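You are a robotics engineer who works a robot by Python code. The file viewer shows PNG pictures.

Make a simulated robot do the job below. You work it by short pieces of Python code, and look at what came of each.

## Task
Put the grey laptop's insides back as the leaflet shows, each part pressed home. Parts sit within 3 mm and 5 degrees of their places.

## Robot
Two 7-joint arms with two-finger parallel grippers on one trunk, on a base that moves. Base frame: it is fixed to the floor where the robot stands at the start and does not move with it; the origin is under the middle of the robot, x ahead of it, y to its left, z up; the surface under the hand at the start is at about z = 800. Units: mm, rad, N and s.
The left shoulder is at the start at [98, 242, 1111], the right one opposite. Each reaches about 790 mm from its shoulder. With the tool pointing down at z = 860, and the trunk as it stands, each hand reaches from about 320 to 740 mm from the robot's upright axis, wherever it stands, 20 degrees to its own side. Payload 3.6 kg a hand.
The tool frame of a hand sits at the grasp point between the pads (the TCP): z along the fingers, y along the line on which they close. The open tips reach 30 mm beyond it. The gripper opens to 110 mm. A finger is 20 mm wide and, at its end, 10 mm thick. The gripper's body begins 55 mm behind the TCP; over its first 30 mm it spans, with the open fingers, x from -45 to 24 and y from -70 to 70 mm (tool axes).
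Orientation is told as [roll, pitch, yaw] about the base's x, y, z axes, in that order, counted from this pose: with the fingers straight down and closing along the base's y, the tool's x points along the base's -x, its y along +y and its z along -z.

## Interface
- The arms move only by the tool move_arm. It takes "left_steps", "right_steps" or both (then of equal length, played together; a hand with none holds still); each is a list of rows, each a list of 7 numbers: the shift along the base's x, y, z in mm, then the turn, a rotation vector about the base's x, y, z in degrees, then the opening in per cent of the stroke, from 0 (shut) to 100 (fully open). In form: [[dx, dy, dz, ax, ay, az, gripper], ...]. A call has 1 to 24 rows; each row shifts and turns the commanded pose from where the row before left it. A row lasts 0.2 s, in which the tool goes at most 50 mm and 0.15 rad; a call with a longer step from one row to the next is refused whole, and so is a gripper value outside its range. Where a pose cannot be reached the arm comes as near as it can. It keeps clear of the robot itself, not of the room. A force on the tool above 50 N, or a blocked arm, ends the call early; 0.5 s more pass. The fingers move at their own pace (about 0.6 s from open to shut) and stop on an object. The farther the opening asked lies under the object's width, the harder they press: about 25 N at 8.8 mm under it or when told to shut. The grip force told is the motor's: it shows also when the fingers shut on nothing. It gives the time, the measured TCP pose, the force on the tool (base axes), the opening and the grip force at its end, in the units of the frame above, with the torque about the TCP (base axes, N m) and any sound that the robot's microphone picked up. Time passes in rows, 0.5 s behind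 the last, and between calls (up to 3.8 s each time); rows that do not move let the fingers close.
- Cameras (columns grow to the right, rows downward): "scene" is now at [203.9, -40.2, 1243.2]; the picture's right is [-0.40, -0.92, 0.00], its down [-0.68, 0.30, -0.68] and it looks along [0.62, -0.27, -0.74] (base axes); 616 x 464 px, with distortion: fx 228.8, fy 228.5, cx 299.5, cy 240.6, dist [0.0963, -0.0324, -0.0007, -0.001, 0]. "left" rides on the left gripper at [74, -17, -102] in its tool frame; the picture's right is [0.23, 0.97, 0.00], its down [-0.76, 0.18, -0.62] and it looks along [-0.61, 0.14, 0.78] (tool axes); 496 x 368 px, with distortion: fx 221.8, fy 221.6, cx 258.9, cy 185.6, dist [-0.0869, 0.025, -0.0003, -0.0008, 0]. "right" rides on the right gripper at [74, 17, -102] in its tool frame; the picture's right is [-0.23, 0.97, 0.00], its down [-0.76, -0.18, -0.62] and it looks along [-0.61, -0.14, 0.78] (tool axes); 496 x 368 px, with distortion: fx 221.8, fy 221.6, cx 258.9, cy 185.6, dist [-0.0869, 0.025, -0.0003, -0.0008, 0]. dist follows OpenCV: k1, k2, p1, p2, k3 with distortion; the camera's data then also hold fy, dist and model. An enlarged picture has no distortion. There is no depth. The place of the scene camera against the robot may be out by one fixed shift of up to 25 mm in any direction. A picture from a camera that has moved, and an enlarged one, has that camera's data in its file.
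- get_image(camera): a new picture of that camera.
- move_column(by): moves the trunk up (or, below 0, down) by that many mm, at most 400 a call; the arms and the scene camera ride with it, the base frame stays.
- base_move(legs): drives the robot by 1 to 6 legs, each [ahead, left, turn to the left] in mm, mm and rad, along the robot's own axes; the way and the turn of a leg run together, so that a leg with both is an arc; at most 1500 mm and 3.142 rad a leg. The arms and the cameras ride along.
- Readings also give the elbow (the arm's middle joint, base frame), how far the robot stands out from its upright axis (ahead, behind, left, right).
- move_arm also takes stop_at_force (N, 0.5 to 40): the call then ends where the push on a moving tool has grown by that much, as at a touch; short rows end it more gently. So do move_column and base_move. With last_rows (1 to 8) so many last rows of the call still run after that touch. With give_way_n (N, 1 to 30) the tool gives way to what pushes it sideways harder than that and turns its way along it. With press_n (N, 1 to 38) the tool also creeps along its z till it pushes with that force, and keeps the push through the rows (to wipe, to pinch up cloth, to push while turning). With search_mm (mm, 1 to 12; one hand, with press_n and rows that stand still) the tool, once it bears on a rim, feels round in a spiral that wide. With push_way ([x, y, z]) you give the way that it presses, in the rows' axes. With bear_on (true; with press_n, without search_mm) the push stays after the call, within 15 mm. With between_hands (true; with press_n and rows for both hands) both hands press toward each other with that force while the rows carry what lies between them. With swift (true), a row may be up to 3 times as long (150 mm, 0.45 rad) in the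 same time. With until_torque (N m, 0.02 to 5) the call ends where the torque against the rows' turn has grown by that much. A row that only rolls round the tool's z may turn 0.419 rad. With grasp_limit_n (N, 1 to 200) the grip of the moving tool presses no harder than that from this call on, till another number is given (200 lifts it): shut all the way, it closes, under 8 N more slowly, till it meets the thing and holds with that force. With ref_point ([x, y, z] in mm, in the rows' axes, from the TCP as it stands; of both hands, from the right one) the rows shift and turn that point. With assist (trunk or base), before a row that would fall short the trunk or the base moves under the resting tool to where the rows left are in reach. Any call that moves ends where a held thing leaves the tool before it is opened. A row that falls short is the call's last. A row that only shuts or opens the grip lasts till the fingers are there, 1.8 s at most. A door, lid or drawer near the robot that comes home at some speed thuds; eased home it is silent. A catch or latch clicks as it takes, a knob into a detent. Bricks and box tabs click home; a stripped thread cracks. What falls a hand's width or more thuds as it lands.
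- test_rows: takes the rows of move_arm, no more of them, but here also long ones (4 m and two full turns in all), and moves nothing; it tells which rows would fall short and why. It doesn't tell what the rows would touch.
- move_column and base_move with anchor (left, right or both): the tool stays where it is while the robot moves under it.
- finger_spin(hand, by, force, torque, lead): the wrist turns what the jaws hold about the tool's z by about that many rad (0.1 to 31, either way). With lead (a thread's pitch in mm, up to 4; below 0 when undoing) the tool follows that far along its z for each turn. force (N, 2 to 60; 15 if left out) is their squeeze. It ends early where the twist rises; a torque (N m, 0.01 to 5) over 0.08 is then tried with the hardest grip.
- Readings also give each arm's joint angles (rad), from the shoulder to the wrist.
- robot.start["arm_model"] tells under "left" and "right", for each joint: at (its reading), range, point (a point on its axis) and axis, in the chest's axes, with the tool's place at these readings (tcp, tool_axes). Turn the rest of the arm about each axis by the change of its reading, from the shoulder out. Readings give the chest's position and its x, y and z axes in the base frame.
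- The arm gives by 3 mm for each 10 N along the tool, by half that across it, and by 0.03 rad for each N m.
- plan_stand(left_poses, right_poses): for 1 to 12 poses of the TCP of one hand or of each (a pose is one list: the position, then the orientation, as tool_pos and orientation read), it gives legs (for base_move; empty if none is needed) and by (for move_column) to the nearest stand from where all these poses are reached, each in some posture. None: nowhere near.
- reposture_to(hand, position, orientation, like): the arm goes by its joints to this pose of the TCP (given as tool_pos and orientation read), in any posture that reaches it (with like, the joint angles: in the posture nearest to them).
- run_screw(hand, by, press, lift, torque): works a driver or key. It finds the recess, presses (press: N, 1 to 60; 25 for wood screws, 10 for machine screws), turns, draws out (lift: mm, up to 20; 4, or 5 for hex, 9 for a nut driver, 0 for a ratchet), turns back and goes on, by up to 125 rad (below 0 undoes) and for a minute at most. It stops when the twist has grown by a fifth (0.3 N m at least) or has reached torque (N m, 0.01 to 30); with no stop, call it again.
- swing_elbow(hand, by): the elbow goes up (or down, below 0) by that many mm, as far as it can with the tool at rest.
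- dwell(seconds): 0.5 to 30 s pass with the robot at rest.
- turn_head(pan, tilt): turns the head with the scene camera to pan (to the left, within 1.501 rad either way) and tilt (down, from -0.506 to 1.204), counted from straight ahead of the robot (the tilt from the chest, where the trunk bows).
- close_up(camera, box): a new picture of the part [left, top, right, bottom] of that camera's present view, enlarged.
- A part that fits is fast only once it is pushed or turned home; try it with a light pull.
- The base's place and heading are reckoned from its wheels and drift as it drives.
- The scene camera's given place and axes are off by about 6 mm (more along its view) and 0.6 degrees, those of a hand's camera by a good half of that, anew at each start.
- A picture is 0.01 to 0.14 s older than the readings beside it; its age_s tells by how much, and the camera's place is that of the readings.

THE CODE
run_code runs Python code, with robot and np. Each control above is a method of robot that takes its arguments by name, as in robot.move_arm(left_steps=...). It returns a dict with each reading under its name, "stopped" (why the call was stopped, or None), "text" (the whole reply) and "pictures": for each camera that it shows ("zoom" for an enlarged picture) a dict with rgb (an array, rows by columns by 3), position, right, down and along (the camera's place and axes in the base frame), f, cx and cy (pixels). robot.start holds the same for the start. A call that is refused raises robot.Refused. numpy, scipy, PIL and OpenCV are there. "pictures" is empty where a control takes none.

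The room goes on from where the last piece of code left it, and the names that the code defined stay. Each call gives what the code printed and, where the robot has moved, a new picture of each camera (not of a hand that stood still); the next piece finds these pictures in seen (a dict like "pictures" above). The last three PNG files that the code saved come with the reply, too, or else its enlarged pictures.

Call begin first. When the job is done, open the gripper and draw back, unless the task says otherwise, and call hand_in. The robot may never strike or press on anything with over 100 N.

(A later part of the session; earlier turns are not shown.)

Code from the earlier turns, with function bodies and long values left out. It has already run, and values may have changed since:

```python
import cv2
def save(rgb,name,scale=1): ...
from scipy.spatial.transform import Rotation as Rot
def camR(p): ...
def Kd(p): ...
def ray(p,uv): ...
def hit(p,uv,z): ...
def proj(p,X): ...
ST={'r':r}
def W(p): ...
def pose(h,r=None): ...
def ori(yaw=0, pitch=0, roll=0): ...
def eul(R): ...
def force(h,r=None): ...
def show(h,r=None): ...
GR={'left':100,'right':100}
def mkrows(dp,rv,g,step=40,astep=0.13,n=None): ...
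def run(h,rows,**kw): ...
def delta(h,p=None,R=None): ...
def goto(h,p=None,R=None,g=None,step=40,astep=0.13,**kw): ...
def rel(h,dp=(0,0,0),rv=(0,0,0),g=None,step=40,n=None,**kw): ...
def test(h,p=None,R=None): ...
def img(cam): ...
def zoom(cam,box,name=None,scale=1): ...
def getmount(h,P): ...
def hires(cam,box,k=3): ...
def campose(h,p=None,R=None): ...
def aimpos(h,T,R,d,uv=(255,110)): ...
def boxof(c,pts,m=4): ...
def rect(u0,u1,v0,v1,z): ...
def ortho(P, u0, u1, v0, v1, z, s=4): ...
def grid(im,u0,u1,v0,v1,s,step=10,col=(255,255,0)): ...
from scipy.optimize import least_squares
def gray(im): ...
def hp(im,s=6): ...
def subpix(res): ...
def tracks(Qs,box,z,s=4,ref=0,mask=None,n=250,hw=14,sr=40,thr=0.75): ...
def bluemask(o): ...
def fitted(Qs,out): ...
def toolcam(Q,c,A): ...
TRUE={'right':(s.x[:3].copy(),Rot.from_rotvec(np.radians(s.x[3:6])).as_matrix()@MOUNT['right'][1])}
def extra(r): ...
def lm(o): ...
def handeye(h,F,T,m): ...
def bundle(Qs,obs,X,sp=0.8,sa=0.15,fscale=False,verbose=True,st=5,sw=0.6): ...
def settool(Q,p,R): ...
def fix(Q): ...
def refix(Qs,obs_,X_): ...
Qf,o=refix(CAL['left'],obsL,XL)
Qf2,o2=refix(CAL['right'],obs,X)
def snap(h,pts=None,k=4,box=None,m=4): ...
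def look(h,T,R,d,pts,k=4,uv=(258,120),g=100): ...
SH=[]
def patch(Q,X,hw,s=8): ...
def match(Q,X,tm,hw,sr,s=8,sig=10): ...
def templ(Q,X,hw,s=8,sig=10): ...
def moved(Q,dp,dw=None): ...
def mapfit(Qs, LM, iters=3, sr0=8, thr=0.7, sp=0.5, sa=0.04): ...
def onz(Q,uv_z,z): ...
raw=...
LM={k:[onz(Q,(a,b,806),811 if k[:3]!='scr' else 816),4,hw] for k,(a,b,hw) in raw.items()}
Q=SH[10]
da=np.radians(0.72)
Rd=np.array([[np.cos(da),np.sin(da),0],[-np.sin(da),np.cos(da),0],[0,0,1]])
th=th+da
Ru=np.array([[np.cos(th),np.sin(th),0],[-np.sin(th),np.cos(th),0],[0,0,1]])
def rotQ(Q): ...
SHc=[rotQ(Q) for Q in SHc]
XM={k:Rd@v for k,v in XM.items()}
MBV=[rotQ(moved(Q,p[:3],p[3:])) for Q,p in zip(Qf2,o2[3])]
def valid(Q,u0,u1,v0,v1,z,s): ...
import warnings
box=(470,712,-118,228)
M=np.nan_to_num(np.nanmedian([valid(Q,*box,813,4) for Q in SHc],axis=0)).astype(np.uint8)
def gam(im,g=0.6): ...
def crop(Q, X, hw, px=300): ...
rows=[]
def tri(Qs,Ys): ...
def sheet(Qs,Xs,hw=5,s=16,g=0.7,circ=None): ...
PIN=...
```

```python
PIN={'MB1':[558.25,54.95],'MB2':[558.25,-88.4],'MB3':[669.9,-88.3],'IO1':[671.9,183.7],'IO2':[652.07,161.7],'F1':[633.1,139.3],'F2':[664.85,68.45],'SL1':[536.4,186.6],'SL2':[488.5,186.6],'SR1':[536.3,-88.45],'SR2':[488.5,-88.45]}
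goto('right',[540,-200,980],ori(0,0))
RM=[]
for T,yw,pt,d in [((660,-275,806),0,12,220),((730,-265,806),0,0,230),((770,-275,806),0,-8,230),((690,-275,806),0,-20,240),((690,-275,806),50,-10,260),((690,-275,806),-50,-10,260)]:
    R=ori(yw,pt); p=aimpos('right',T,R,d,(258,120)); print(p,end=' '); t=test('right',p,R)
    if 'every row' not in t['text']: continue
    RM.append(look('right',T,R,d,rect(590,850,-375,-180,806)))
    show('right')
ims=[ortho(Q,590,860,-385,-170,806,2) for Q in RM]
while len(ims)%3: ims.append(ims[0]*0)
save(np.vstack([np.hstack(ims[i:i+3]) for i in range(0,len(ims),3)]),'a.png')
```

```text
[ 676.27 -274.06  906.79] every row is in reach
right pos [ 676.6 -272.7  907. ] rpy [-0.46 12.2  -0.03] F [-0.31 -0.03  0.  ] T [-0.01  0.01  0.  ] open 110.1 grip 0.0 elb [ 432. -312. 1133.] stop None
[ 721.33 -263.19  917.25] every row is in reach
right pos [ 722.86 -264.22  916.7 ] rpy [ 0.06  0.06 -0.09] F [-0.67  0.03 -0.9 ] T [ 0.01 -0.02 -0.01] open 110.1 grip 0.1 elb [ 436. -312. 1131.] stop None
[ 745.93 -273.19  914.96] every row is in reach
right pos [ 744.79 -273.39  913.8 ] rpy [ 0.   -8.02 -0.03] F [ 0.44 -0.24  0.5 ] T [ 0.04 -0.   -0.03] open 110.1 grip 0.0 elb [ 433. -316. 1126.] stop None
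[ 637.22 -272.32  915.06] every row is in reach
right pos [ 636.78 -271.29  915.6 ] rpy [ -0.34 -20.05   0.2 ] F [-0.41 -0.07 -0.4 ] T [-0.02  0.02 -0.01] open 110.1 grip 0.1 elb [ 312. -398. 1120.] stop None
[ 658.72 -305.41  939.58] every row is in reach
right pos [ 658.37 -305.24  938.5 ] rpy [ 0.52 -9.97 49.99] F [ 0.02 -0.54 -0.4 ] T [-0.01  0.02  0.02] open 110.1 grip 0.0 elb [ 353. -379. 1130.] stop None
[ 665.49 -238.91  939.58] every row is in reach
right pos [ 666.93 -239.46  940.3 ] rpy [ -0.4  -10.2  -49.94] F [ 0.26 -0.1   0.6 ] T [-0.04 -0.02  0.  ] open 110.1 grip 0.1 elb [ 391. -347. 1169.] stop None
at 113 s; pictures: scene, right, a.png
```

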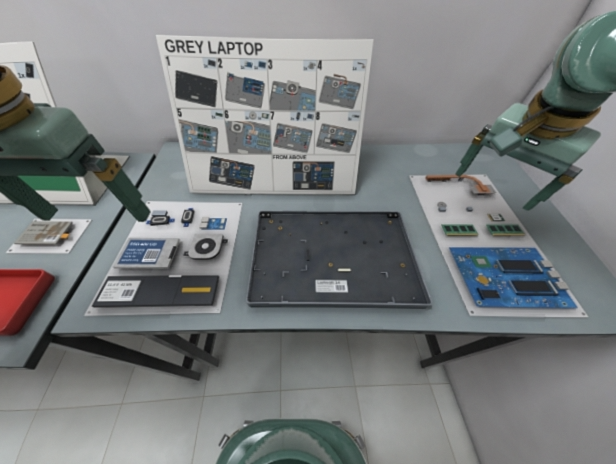

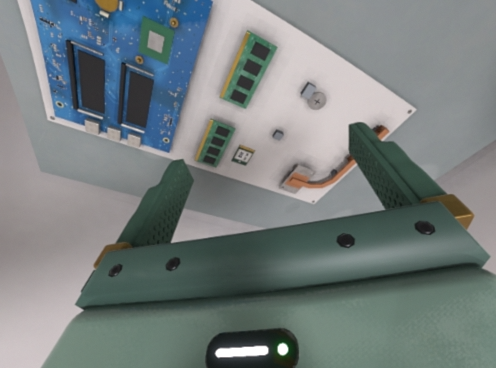

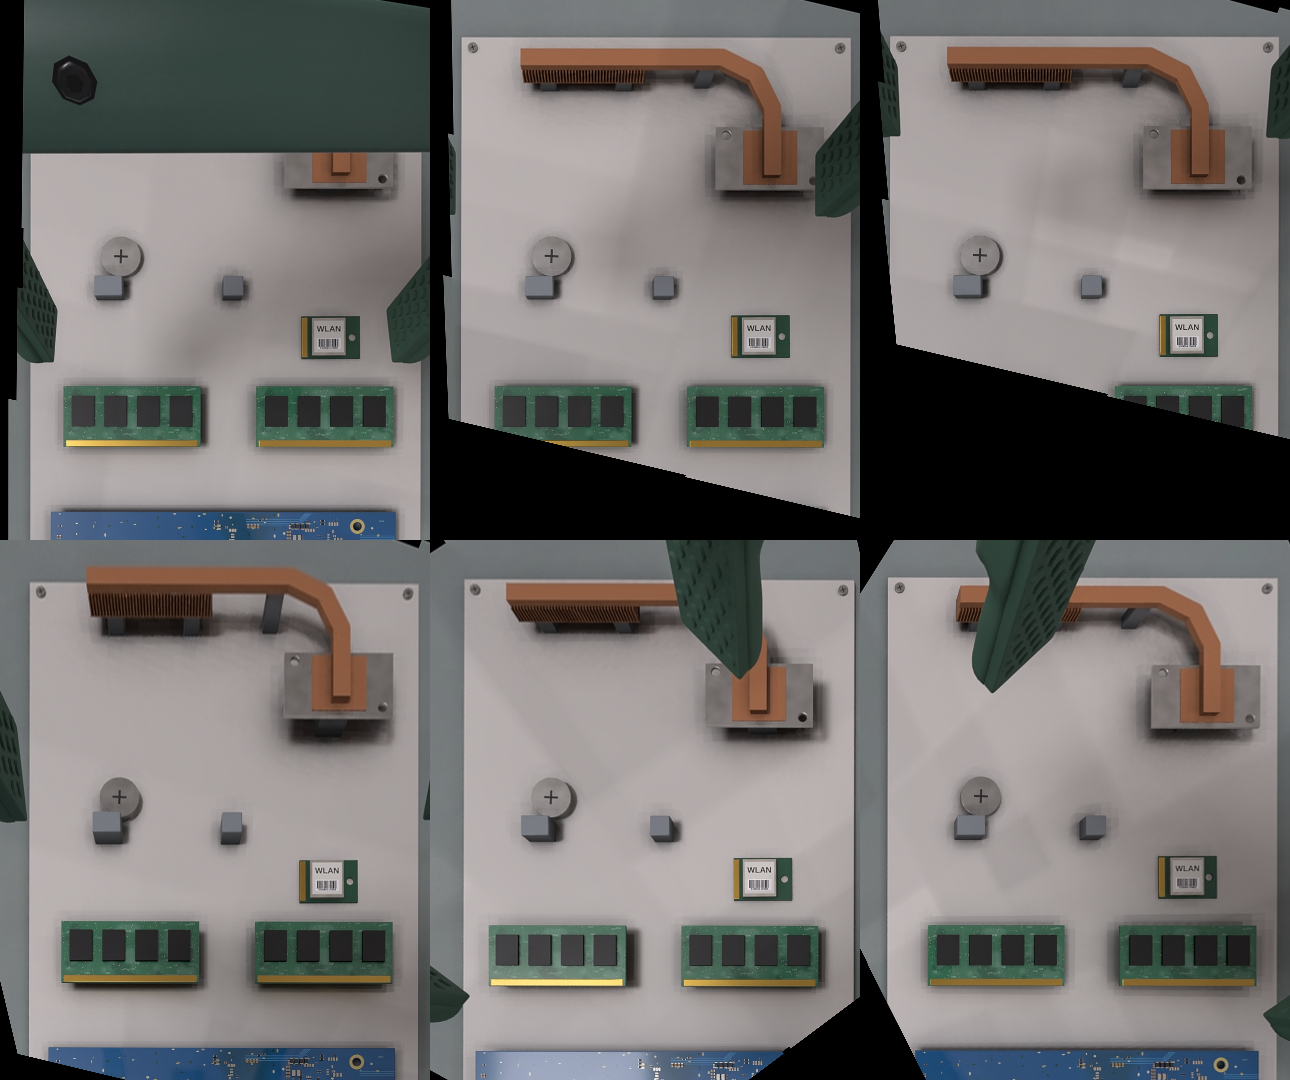

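```python
MB2=[]
for T,yw,pt,d in [((545,-275,812),0,14,250),((545,-275,812),0,-35,230),((545,-275,812),-75,-30,230)]:
    R=ori(yw,pt); p=aimpos('right',T,R,d,(258,120)); print(p,end=' '); t=test('right',p,R)
    if 'every row' not in t['text']: continue
    MB2.append(look('right',T,R,d,rect(475,620,-370,-185,812),k=5))
    show('right')
save(grid(ortho(MB2[0],470,625,-378,-180,811,6),470,625,-378,-180,6,10),'a.png')
for Q,n in zip(MB2[1:],'bc'): save(crop(Q,[545,-278,812],100,1200)[250:950],n+'.png')
```

```text
[ 560.96 -271.45  941.8 ] every row is in reach
right pos [ 560.33 -271.98  942.5 ] rpy [ 0.06 14.09 -0.15] F [-0.66  0.25  0.2 ] T [ 0.01 -0.03  0.02] open 110.1 grip 0.2 elb [ 337. -380. 1156.] stop None
[ 474.09 -273.19  898.16] every row is in reach
right pos [ 473.09 -273.99  900.  ] rpy [ -0.17 -34.89  -0.09] F [-0.06  0.63  0.3 ] T [ 0.02 -0.    0.  ] open 110.1 grip 0.1 elb [ 105. -397. 1057.] stop None
[ 530.41 -213.55  904.01] right hand would fall short: row 1, 2, 3, 4, 5, 6 (row 1: joint 4 at its end (1 is at the shoulder); short by 10.0 mm and 0.157 rad; another posture of the arm reaches the last pose; with assist the robot looks for a place from which the rows are in reach)
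at 118 s; pictures: scene, right, a.png, b.png
```

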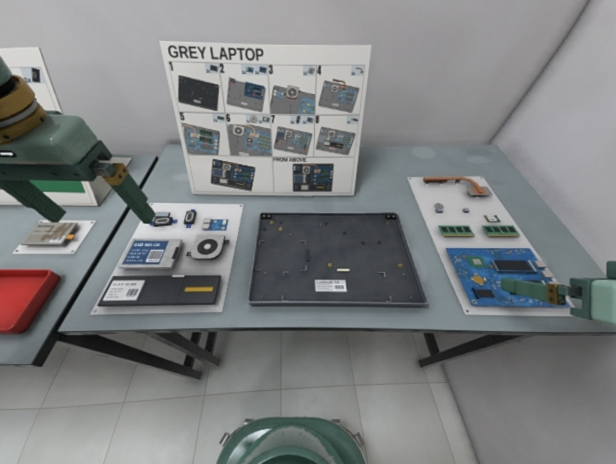

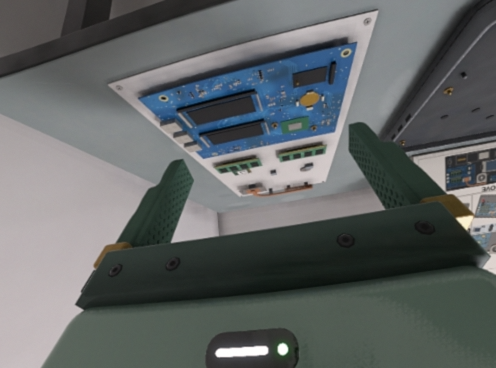

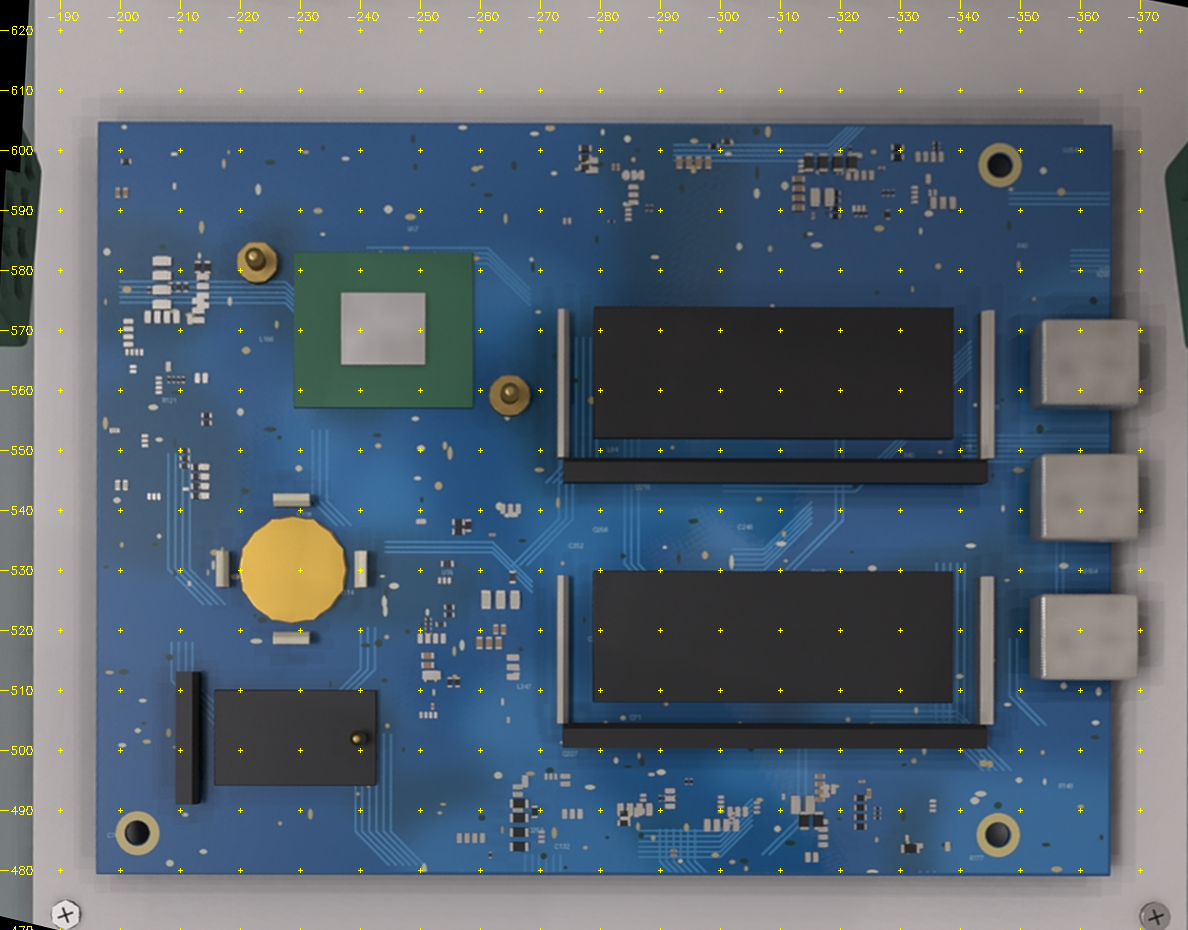

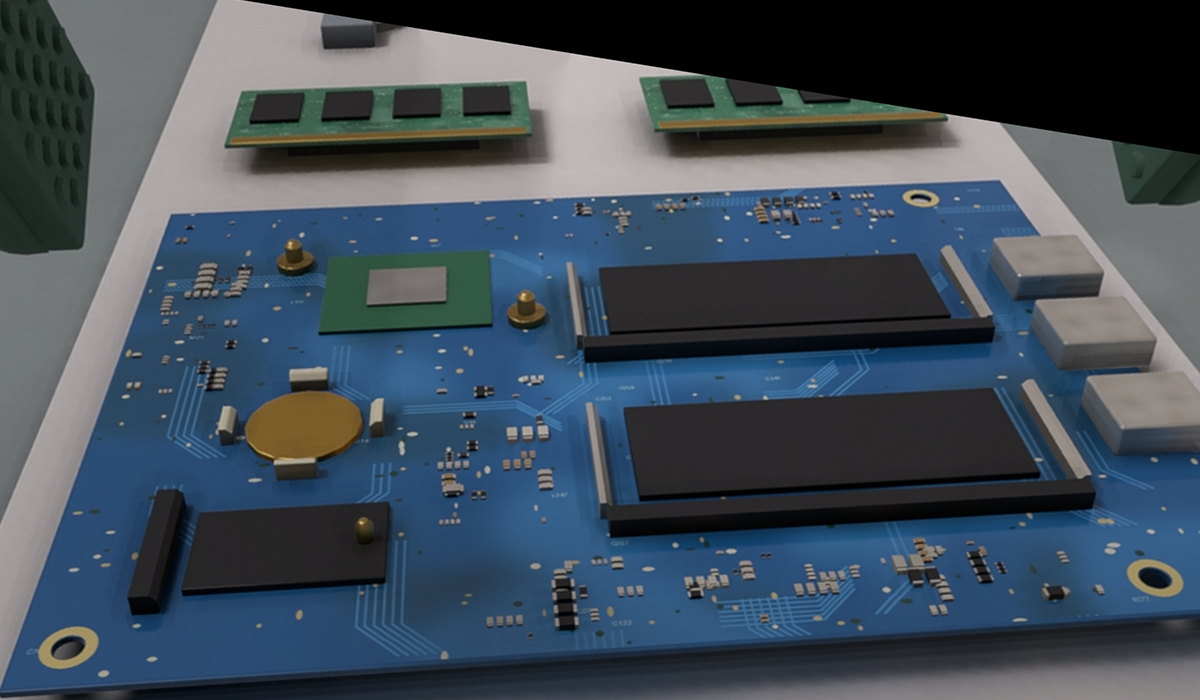

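```python
def autopts(Q,box,z,mask=None,n=40,s=4,md=8,q=0.03):
    u0,u1,v0,v1=box; o=ortho(Q,*box,z,s); g=hp(o)
    C=cv2.goodFeaturesToTrack(g,n,q,md*s,mask=None if mask is None else mask(o),blockSize=4*s+1).reshape(-1,2)
    return [np.array([u1-y/s,v1-x/s,z]) for x,y in C]
Qs=[MB2[0],MB2[1]]+MBV
pp=autopts(MB2[0],(478,606,-367,-195),810.8,bluemask,n=45,md=12)
LM={'b%d'%i:[p,0,3.5] for i,p in enumerate(pp)}
LM.update({'h1':[[486.1,-202.8,810.8],0,4.5],'h2':[[485.9,-346.3,810.8],0,4.5],'h3':[[597.6,-346.6,810.8],0,4.5],'die':[[570.2,-243.8,812.8],0,8],'port':[[564.5,-361,817],0,9]})
import io,contextlib
with contextlib.redirect_stdout(io.StringIO()) as f_: MBc,XB=mapfit(Qs,LM,sr0=3)
print('\n'.join(f_.getvalue().split('\n')[-11:]))
zb=np.median([XB[k][2] for k in XB if k[0]=='b']); print(zb)
A_=np.array([XB[k] for k in XB if k[0]=='b']); print(np.linalg.lstsq(np.c_[A_[:,:2]-[540,-280],np.ones(len(A_))],A_[:,2],rcond=None)[0]*[1000,1000,1])
# heights from the low view: slices at several z
sel=[0,1,4,5,6,8,11]
save(sheet([MBc[i] for i in sel],[[547,-274.5,814.4],[574,-279,811.8],[502.5,-344,814.4],[530.3,-217,814],[502,-239.5,815],[559.3,-264.9,812.8]],hw=6,s=14),'a.png')
```

```text
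b43 [ 586.19 -212.69  810.43] 13 0.2
b44 [ 539.42 -348.8   810.4 ] 13 0.3
h1 [ 485.71 -203.23  810.4 ] 13 0.3
h2 [ 485.51 -346.66  810.4 ] 12 0.2
h3 [ 597.21 -346.87  810.4 ] 7 0.2
die [ 569.78 -244.14  812.08] 13 0.2
port [ 564.42 -361.75  815.75] 6 0.5
[[-0.35  0.17  0.02  0.    0.09 -0.02  0.06  0.04  0.01 -0.03  0.06  0.08 -0.13]
 [-0.18  1.09 -0.1  -0.05 -0.09 -0.15  0.05 -0.14 -0.16 -0.02 -0.11 -0.07 -0.07]
 [-0.6   0.05  0.08  0.04  0.05  0.05 -0.01  0.05  0.05  0.12  0.06  0.05 -0.01]] [50 40 46 42 45 44 37 50 46 50 49 47 42]

810.4484629076751
[ -2.66  -2.11 810.81]
at 118 s; pictures: a.png
```

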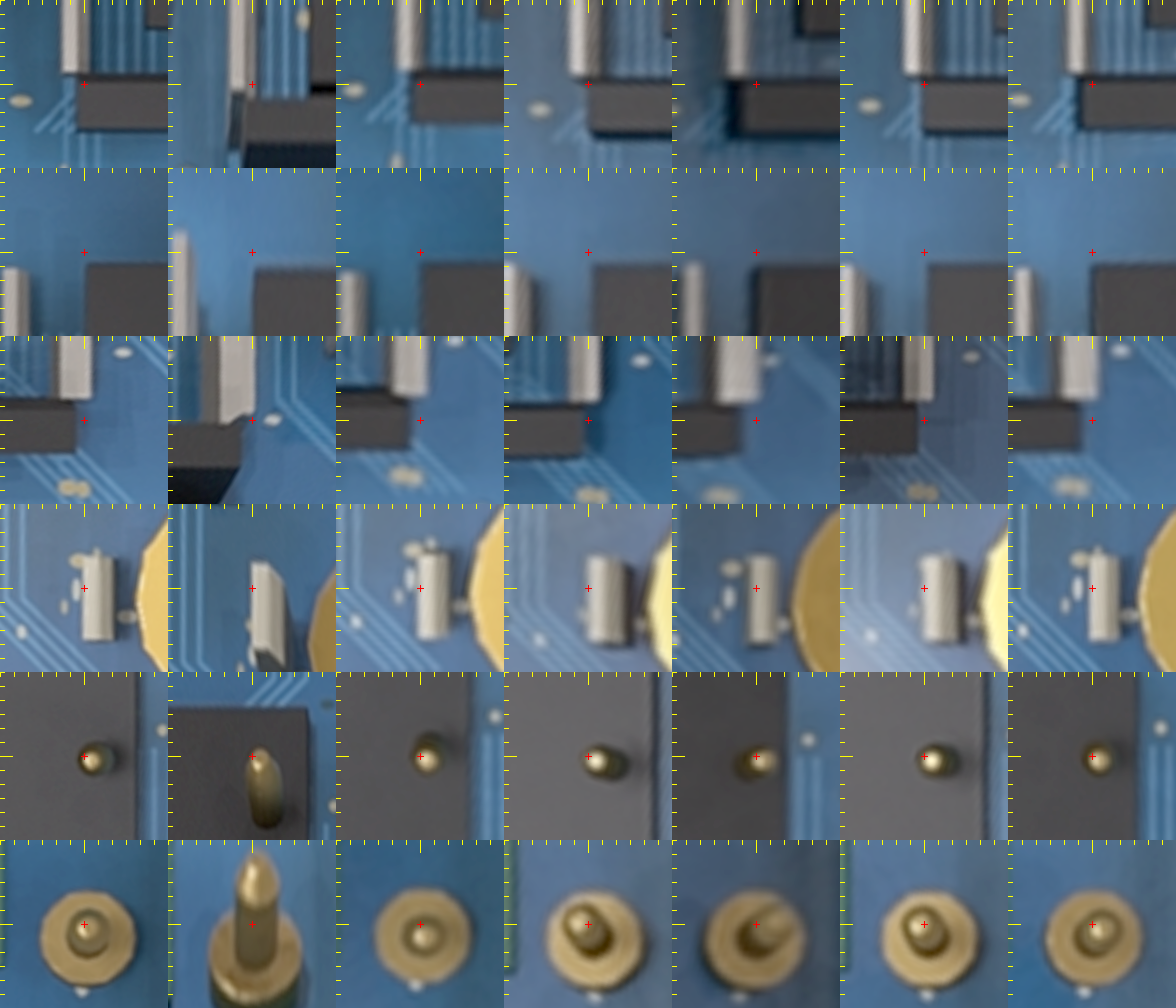

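```python
def mkLM(Q,Xs,hw): return [(np.array(X,float),templ(Q,X,hw),hw) for X in Xs]
MOD={}
Qm=MBc[0]
pp=autopts(Qm,(478,606,-367,-195),810.4,bluemask,n=70,md=9)
MOD['MB']=mkLM(Qm,pp,3.5)+mkLM(Qm,[XB['h1'],XB['h2'],XB['h3']],4.5)
L=[]
for k,(X_,ref,hw) in {k:(XM[k],4,raw[k][2]) for k in raw}.items(): L+=mkLM(SHc[4],[X_],hw)
L+=mkLM(SHc[10],[XM['wMB3']],6)+mkLM(SHc[10],[XM['scrR']],3)
MOD['SH']=L
def xf(Q,T):
    # camera as seen in the frame that T=(R,t) maps to the world: Xw=R@Xm+t
    R,t=T; Q=dict(Q); M=camR(Q)@R
    Q.update(position=R.T@(Q['position']-t),right=M[0],down=M[1],along=M[2])
    if 'tool' in Q: Q['tool']=(R.T@(Q['tool'][0]-t),R.T@Q['tool'][1])
    return Q
def locate(Q,L,sr=4,sp=1.0,sa=0.06,thr=0.7,iters=3,name='',piv=None,quiet=False):
    # returns Q with its pose fitted to the landmarks L
    Qc=Q; x=np.zeros(6); sa=np.ones(3)*sa
    piv=Q['position'] if piv is None else np.array(piv,float)
    def app(x):
        Rw=Rot.from_rotvec(np.radians(x[3:])).as_matrix()
        return piv+Rw@(Q['position']-piv)+x[:3], camR(Q)@Rw.T
    for it in range(iters):
        Xs=[];ns=[]
        for X_,tm,hw in L:
            uv=proj(Qc,X_)
            if not(0<uv[0]<Q['rgb'].shape[1] and 0<uv[1]<Q['rgb'].shape[0]): continue
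            Y,mx=match(Qc,X_,tm,hw,sr if it==0 else 1.5)
            if mx>thr:
                c=(Y-Qc['position'])@camR(Qc).T; Xs.append(X_); ns.append(c[:2]/c[2])
        if len(Xs)<2: print(name,'only',len(Xs),'landmarks'); return None
        Xs=np.array(Xs); ns=np.array(ns); w=np.ones(len(Xs))
        def res(x):
            C,R=app(x); c=(Xs-C)@R.T; return (c[:,:2]/c[:,2:]-ns)*c[:,2:]
        for k in range(5):
            s_=least_squares(lambda x:np.r_[(res(x)*w[:,None]).ravel()/0.06,x[:3]/sp,x[3:]/sa],x); x=s_.x
            e=np.linalg.norm(res(x),axis=1); w=1/np.sqrt(1+(e/max(0.08,1.5*np.median(e)))**2)**(1+(k>1))
        C,R=app(x); Qc=dict(Q); Qc.update(position=C,right=R[0],down=R[1],along=R[2])
    if 'hand' in Q:
        c,A=TRUE[Q['hand']]; Rt=(A.T@camR(Qc)).T; Qc['tool']=(Qc['position']-Rt@c,Rt)
    sd=np.sqrt(np.diag(np.linalg.inv(s_.jac.T@s_.jac)))
    if not quiet: print(name,'n',len(Xs),'inl',(e<0.25).sum(),'med %.2f'%np.median(e),'corr',x,'sd',sd,*(['tool',Qc['tool'][0],eul(Qc['tool'][1])] if 'hand' in Q else []))
    Qc['used']=Xs
    return Qc
r=goto('right',[530,-285,930],ori(0,0),g=52)
for yw in (90,-90):
    dp,rv=delta('right',[524.3,-289,900],ori(yw))
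    rows=mkrows(dp,rv,50,n=8)+mkrows(np.array([0,0,-58.]),np.zeros(3),50,n=2)+mkrows(np.array([0,0,40.]),np.zeros(3),50,n=1)+mkrows(np.array([72,258,0.]),np.zeros(3),50,n=5)+mkrows(np.array([0,0,-38.]),np.zeros(3),50,n=1)
    print(yw,robot.test_rows(right_steps=rows)['text'])
```

```text
90 every row is in reach
-90 every row is in reach
at 120 s; pictures: scene, right
```

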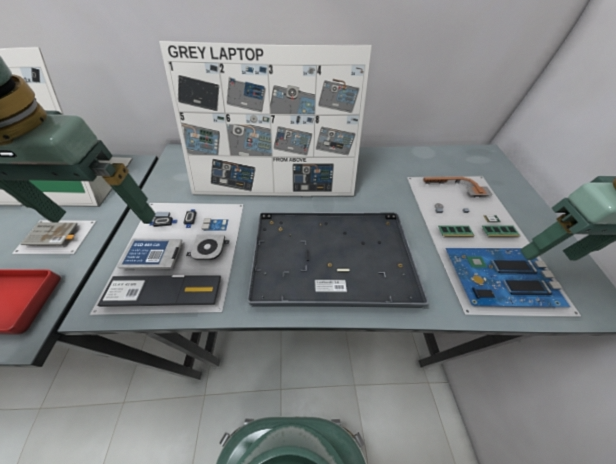

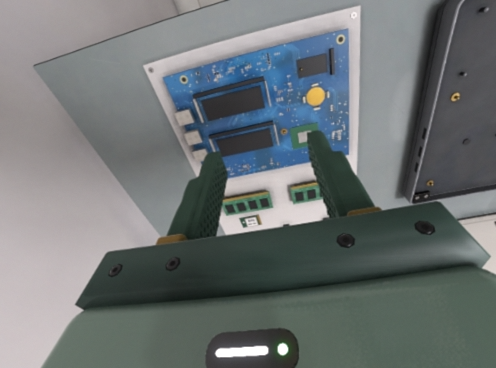

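```python
R=ori(0,-35); T=[815,150,880]
p=aimpos('left',T,R,260,(262,120)); print(p); test('left',p,R)
```

```text
[720.41 141.37 982.9 ]
every row is in reach
at 120 s; pictures: scene
```

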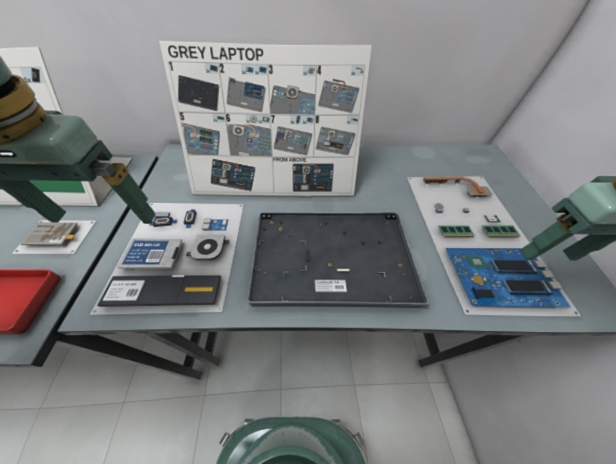

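```python
Z=hires('scene',[180,112,360,195],6); save(Z['rgb'],'a.png',1.4)
```

```text
at 120 s; pictures: a.png
```

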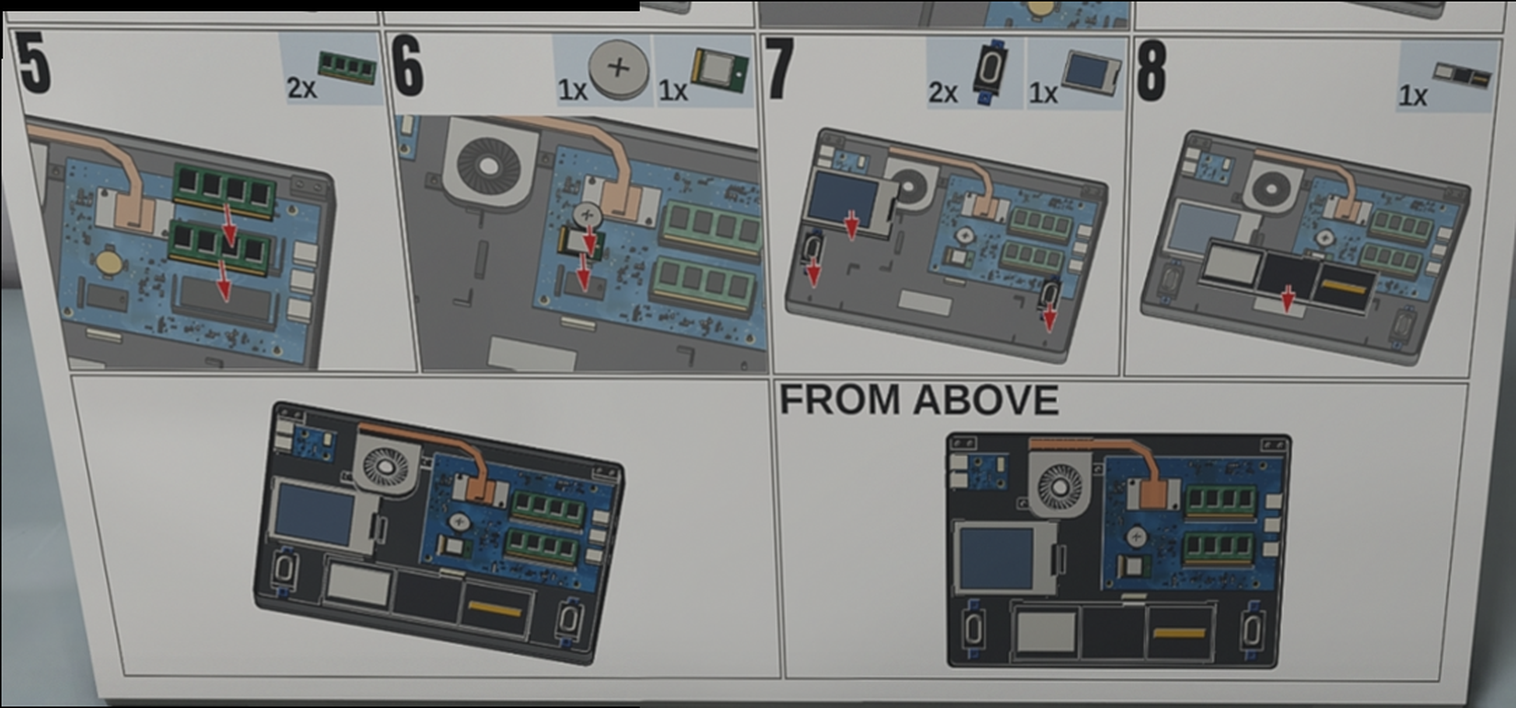

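```python
def settle(t=0.5):
    ST['r']=robot.dwell(seconds=t); return ST['r']
def full(h,k=3,box=(20,0,480,235)): return snap(h,k=k,box=box)
def corr(h,Q,p,R=None,**kw):
    # move so that the tool, as found in Q, comes to p, R
    p0,Rc=Q['tool']; dp=np.array(p,float)-p0
    rv=np.zeros(3) if R is None else Rot.from_matrix(R@Rc.T).as_rotvec()
    print('corr',dp,np.degrees(rv))
    return run(h,mkrows(dp,rv,GR[h],kw.pop('step',20),n=kw.pop('n',None)),**kw)
GMB=np.array([524.1,-289.0,841.5]); RMB=ori(-90)
goto('right',[*GMB[:2],900],RMB,g=50)
goto('right',[*GMB[:2],856],RMB,step=20); settle(); show('right')
Q=full('right'); Qc=locate(Q,MOD['MB'],name='MB'); print(Q['tool'][0],eul(Q['tool'][1]))
save(Q['rgb'],'a.png')
```

```text
right pos [ 523.38 -289.78  857.6 ] rpy [ -0.23  -0.11 -89.64] F [-0.01 -0.22  0.  ] T [ 0.01 -0.02  0.  ] open 54.5 grip 0.0 elb [ 269. -408. 1113.] stop None
MB n 52 inl 49 med 0.09 corr [ 0.82 -0.25  0.31 -0.01  0.05 -0.08] sd [0.1  0.08 0.06 0.03 0.03 0.01] tool [ 523.81 -289.34  857.72] [ -0.2   -0.12 -89.77]
[ 523.18 -289.09  857.38] [ -0.15  -0.11 -89.7 ]
at 124 s; pictures: scene, right, a.png
```

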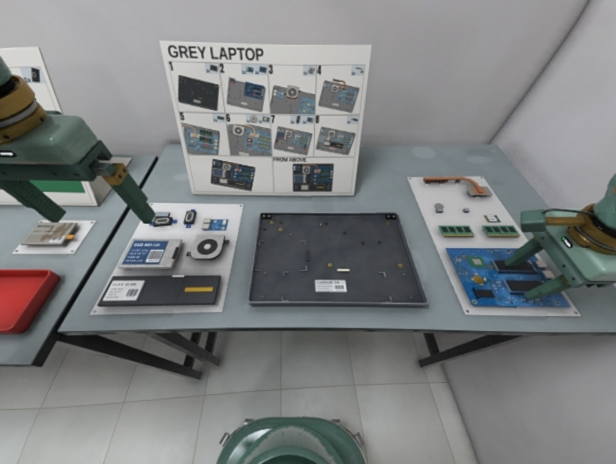

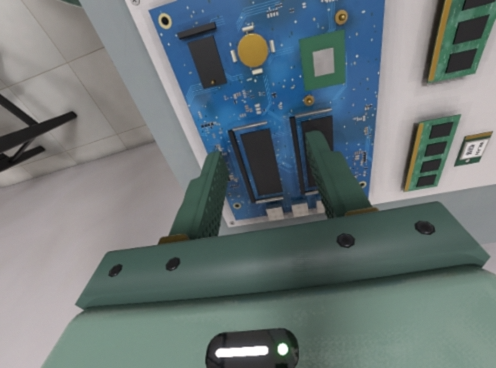

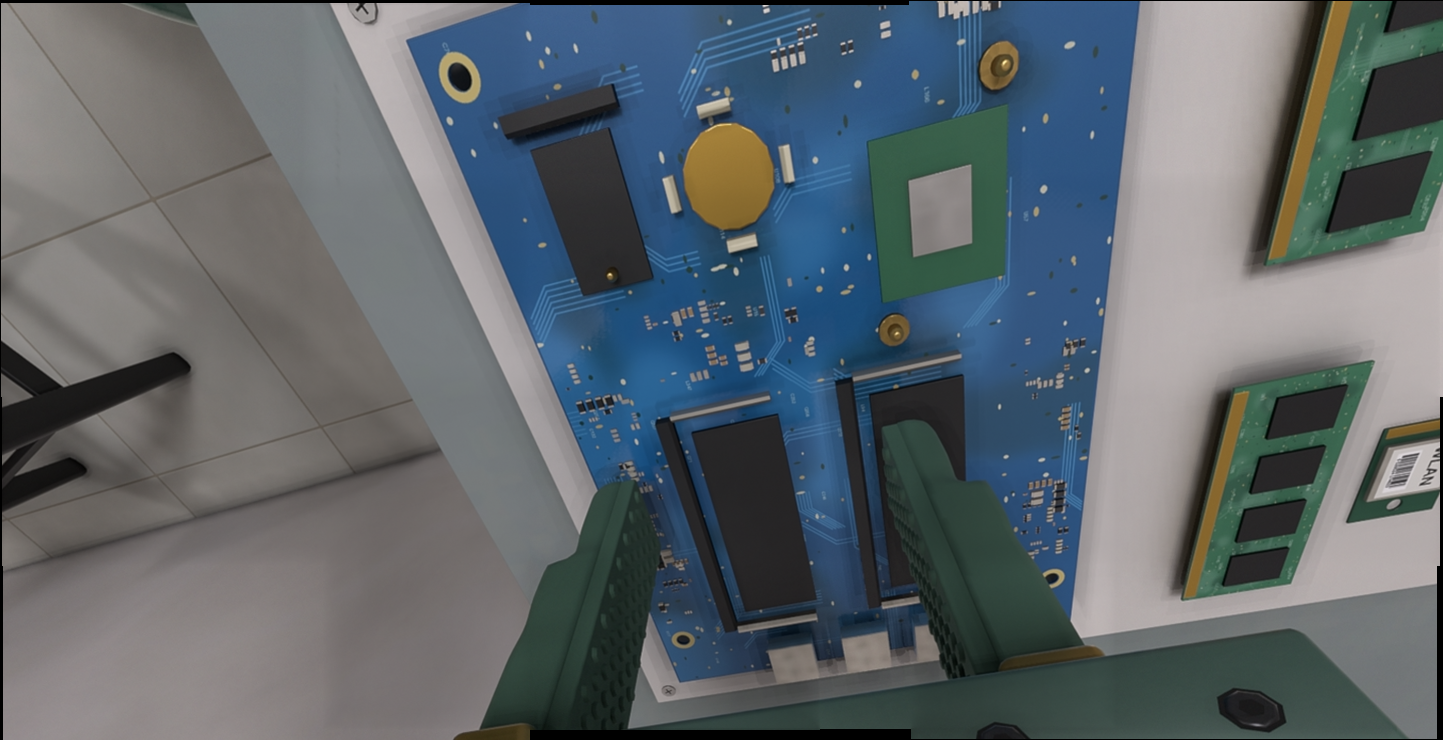

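```python
corr('right',Qc,[*GMB[:2],845],RMB,step=5); settle(); show('right')
Q=full('right'); Qc=locate(Q,MOD['MB'],name='MB')
def mforce(h,t=0.6):
    r=settle(t); return Ru@np.array(r[h+'_mean force'])
print(mforce('right'))
r=rel('right',[0,0,-6],n=20,stop_at_force=2.5); show('right'); print(mforce('right'))
Q=full('right'); Qc=locate(Q,MOD['MB'],name='MB')
save(Q['rgb'],'a.png')
```

```text
corr [  0.29   0.34 -12.72] [ 0.12 -0.2  -0.23]
right pos [ 523.85 -290.11  845.1 ] rpy [  0.4   -0.17 -89.7 ] F [ 0.5  -0.87 -0.2 ] T [ 0.   -0.03  0.02] open 54.5 grip 0.0 elb [ 271. -412. 1112.] stop None
MB n 51 inl 45 med 0.08 corr [ 0.24 -0.07  0.91  0.04  0.08 -0.05] sd [0.09 0.07 0.06 0.03 0.03 0.01] tool [ 523.98 -289.3   845.05] [  0.27  -0.1  -89.81]
[ 0.24 -0.17 -0.36]
  >> stopped in row 16 (right hand): the force on the tool changed by as much as was asked; the commanded pose now lies on the row's line, as far along as the tool got
STOPPED stopped in row 16 (right hand): the force on the tool changed by as much as was asked; the commanded pose now lies on the row's line, as far along as the tool got
right pos [ 524.97 -289.18  840.7 ] rpy [  0.4   -0.17 -89.7 ] F [-0.13  1.04  1.6 ] T [ 0.03 -0.04 -0.01] open 54.4 grip 0.1 elb [ 272. -410. 1114.] stop stopped in row 16 (right hand): the force on the tool changed by as much as was asked; the commanded pose now lies on the row's line, as far along as the tool got
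[-0.85 -0.32  1.61]
MB n 51 inl 44 med 0.09 corr [ 0.25 -0.35  1.6   0.03  0.09 -0.04] sd [0.09 0.07 0.05 0.03 0.03 0.01] tool [ 524.06 -288.81  841.63] [  0.31  -0.1  -89.81]
at 130 s; pictures: scene, right, a.png
```

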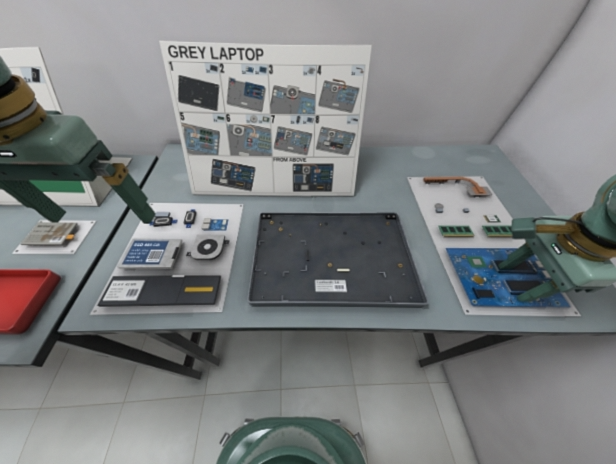

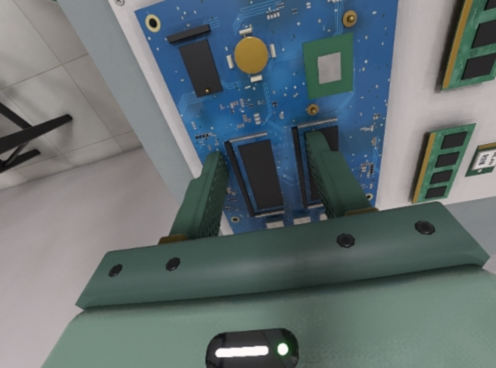

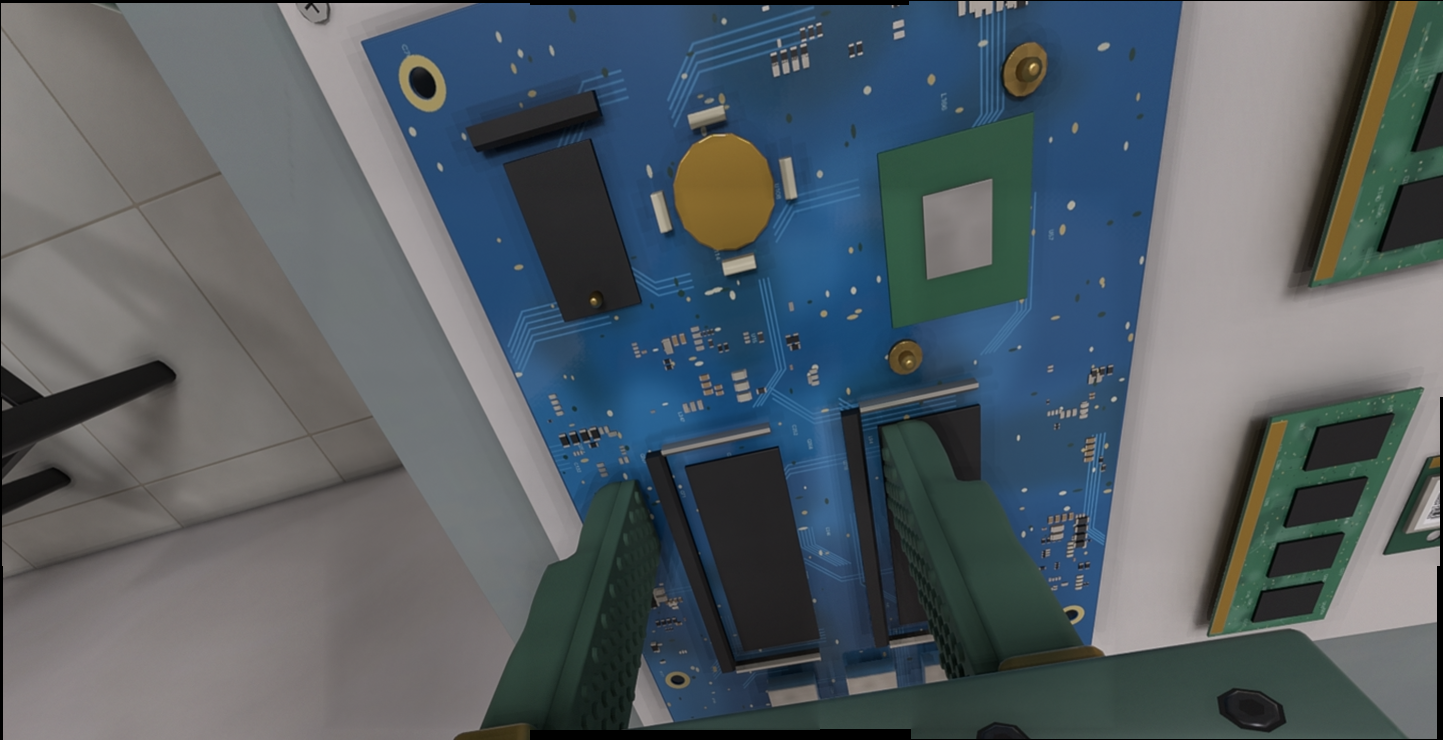

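```python
r=rel('right',g=0,n=8,grasp_limit_n=12); show('right'); print(mforce('right'))
Q=full('right'); Qc=locate(Q,MOD['MB'],name='MB')
r=rel('right',[0,0,4.5],n=6); show('right'); print(mforce('right',1.0))
Q=full('right'); Qc=locate(Q,MOD['MB'],name='MB',sp=5,sa=1,sr=6,piv=GMB-[0,0,30]); print(Q['tool'][0],eul(Q['tool'][1]))
save(Q['rgb'],'a.png')
```

```text
right pos [ 524.35 -289.01  840.7 ] rpy [  0.4    0.   -90.22] F [ 0.56 -0.52  2.  ] T [ 0.05  0.02 -0.02] open 47.9 grip 11.8 elb [ 270. -406. 1111.] stop None
[0.13 0.06 1.91]
MB n 51 inl 46 med 0.07 corr [ 0.58 -0.66  0.49 -0.02  0.1   0.  ] sd [0.09 0.06 0.05 0.03 0.03 0.01] tool [ 524.05 -288.64  841.67] [  0.34  -0.02 -90.21]
right pos [ 524.32 -288.7   846.3 ] rpy [  0.29  -0.06 -90.16] F [ 0.02 -0.54 -1.8 ] T [0.   0.04 0.01] open 47.9 grip 12.5 elb [ 268. -409. 1115.] stop None
[ 0.11 -0.09 -1.15]
MB n 51 inl 46 med 0.08 corr [ 0.46 -0.26 -3.43 -0.    0.06  0.04] sd [0.01 0.01 0.03 0.03 0.04 0.01] tool [ 524.11 -288.64  841.69] [  0.26  -0.01 -90.21]
[ 523.62 -288.39  845.12] [  0.31  -0.   -90.25]
at 136 s; pictures: scene, right, a.png
```

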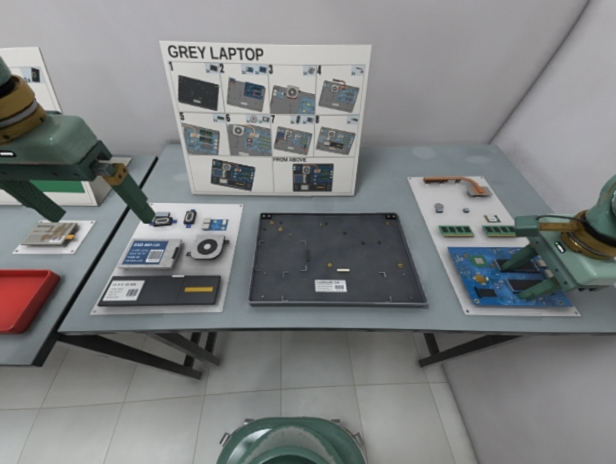

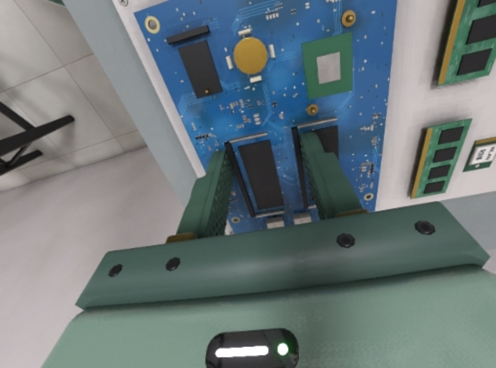

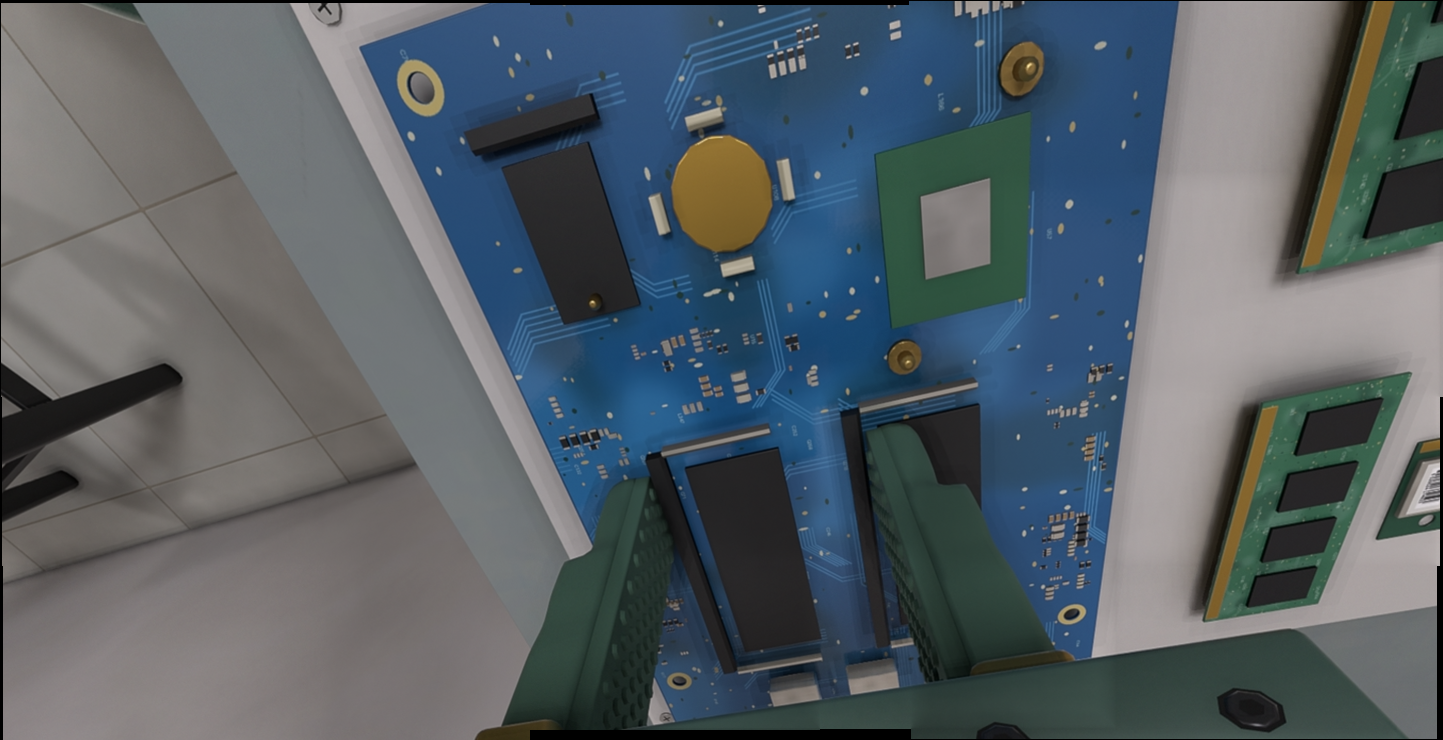

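```python
from scipy.ndimage import map_coordinates
def circ(Q,X,r,dr=0.8,chan=None,sign=0,s=16,arc=None):
    # fit a circle to the strongest edge near radius r in the level plane through X
    X=np.array(X,float)
    for it in range(3):
        hw=int(np.ceil(r+dr+1)); o=patch(Q,X,hw,s).astype(np.float32)
        g=o.mean(2) if chan is None else o@np.array(chan,np.float32); g=cv2.GaussianBlur(g,(0,0),1.5)
        an=np.radians(np.arange(0,360,5) if arc is None else np.arange(arc[0],arc[1],4)); rr=np.arange(r-dr,r+dr,0.02)
        pr=map_coordinates(g,[hw*s-np.outer(np.cos(an),rr)*s,hw*s-np.outer(np.sin(an),rr)*s],order=3)
        d=np.gradient(pr,axis=1); d=np.abs(d) if sign==0 else d*sign
        re=rr[d.argmax(1)]; P_=np.c_[re*np.cos(an),re*np.sin(an)]
        s_=least_squares(lambda x:np.linalg.norm(P_-x[:2],axis=1)-x[2],[0,0,r],loss='cauchy',f_scale=0.08)
        X[:2]+=s_.x[:2]; r=s_.x[2]
    return X,r,np.median(np.abs(s_.fun))
def rigid2(A,B):
    A=np.array(A,float)[:,:2];B=np.array(B,float)[:,:2]; a=A-A.mean(0); b=B-B.mean(0)
    ang=np.arctan2((a[:,0]*b[:,1]-a[:,1]*b[:,0]).sum(),(a*b).sum()); R=Rot.from_rotvec([0,0,ang]).as_matrix()
    t=np.r_[B.mean(0)-R[:2,:2]@A.mean(0),0]; print('angle',np.degrees(ang),'res',(A@R[:2,:2].T+t[:2]-B).ravel()); return R,t
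H=[]
for k in ('h1','h2','h3'):
    c=circ(Qm,XB[k],3.6,chan=[1,0,-1],sign=-1); print(k,c,circ(Qm,XB[k],2.1,dr=0.5,sign=1)); H.append(c[0])
for k,n,Qq in (('MB1','wMB1',SHc[4]),('MB1','wMB1',SHc[10]),('MB2','wMB2',SHc[10]),('MB2','wMB2',SHc[8]),('MB3','wMB3',SHc[10]),('MB3','wMB3',SHc[9]),('IO1','',SHc[0]),('IO1','',SHc[5]),('IO2','',SHc[0]),('IO2','',SHc[5])): print(k,circ(Qq,[*PIN[k],812.5],4,chan=[1,0,-1],sign=-1))
Rm,tm_=rigid2(H,[PIN['MB1'],PIN['MB2'],PIN['MB3']]); tm_[2]=812.6+1.2-810.4
TMB=(Rm,tm_)
def want(T,tool): return T[0]@tool[0]+T[1], T[0]@tool[1]
pw,Rw=want(TMB,Qc['tool']); print(pw,eul(Rw))
rel('right',[0,0,25],step=6)
goto('right',[pw[0],pw[1],871],Rw,step=12); settle(); show('right')
Q=full('right'); Qp=locate(Q and xf(Q,(Rm,tm_+[0,0,871-pw[2]])),MOD['MB'],name='MB',sp=5,sa=1,piv=GMB-[0,0,30])
Qs_=locate(Q,MOD['SH'],name='SH')
save(Q['rgb'],'a.png')
```

```text
h1 (array([ 485.79, -203.23,  810.4 ]), np.float64(3.6359887120894623), np.float64(0.002029030812478183)) (array([ 485.81, -203.15,  810.4 ]), np.float64(2.0903427992260637), np.float64(0.019741775944172035))
h2 (array([ 485.51, -346.68,  810.4 ]), np.float64(3.6131297447773703), np.float64(0.019364953211715275)) (array([ 485.55, -346.65,  810.4 ]), np.float64(2.1138850057613006), np.float64(0.01907809903636748))
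h3 (array([ 597.19, -346.94,  810.4 ]), np.float64(3.608858048702621), np.float64(0.025342943619681035)) (array([ 597.15, -346.93,  810.4 ]), np.float64(2.076937644004031), np.float64(0.019679983096424047))
MB1 (array([558.35,  54.96, 812.5 ]), np.float64(4.004739345968509), np.float64(0.04731036917633502))
MB1 (array([558.32,  55.  , 812.5 ]), np.float64(3.966976224270999), np.float64(0.05740505530487772))
MB2 (array([558.18, -88.71, 812.5 ]), np.float64(4.010519089794021), np.float64(0.0692633217371581))
MB2 (array([558.22, -88.64, 812.5 ]), np.float64(4.019647703370004), np.float64(0.03859818616653432))
MB3 (array([669.89, -88.73, 812.5 ]), np.float64(4.0966524024094735), np.float64(0.09795872625017688))
MB3 (array([669.85, -88.77, 812.5 ]), np.float64(4.031265132929664), np.float64(0.045853683699419445))
IO1 (array([672.09, 183.68, 812.5 ]), np.float64(4.0178520497153825), np.float64(0.046750218314457914))
IO1 (array([672.06, 183.68, 812.5 ]), np.float64(4.022085234365716), np.float64(0.02326614619654066))
IO2 (array([652.12, 161.7 , 812.5 ]), np.float64(4.023609180689414), np.float64(0.03292626085504757))
IO2 (array([652.12, 161.69, 812.5 ]), np.float64(3.979704318929112), np.float64(0.020350005021232187))
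angle 0.1446727881810506 res [-0.07  0.1   0.02 -0.01  0.05 -0.09]
[596.72 -30.27 845.09] [  0.26  -0.01 -90.07]
right pos [596.99 -29.32 871.  ] rpy [  0.34   0.06 -90.16] F [-0.21  0.23 -0.6 ] T [-0.01  0.02  0.  ] open 47.9 grip 12.3 elb [ 464. -237. 1212.] stop None
MB n 47 inl 44 med 0.09 corr [ 0.26 -1.22  0.59 -0.06  0.05  0.13] sd [0.01 0.02 0.04 0.03 0.04 0.01] tool [ 524.09 -288.65  841.65] [  0.31  -0.05 -90.21]
SH n 4 inl 4 med 0.02 corr [-0.2  -0.58  1.27 -0.    0.01  0.02] sd [0.26 0.19 0.36 0.06 0.06 0.06] tool [596.22 -29.67 871.65] [  0.34   0.01 -90.18]
at 143 s; pictures: scene, right, a.png
```

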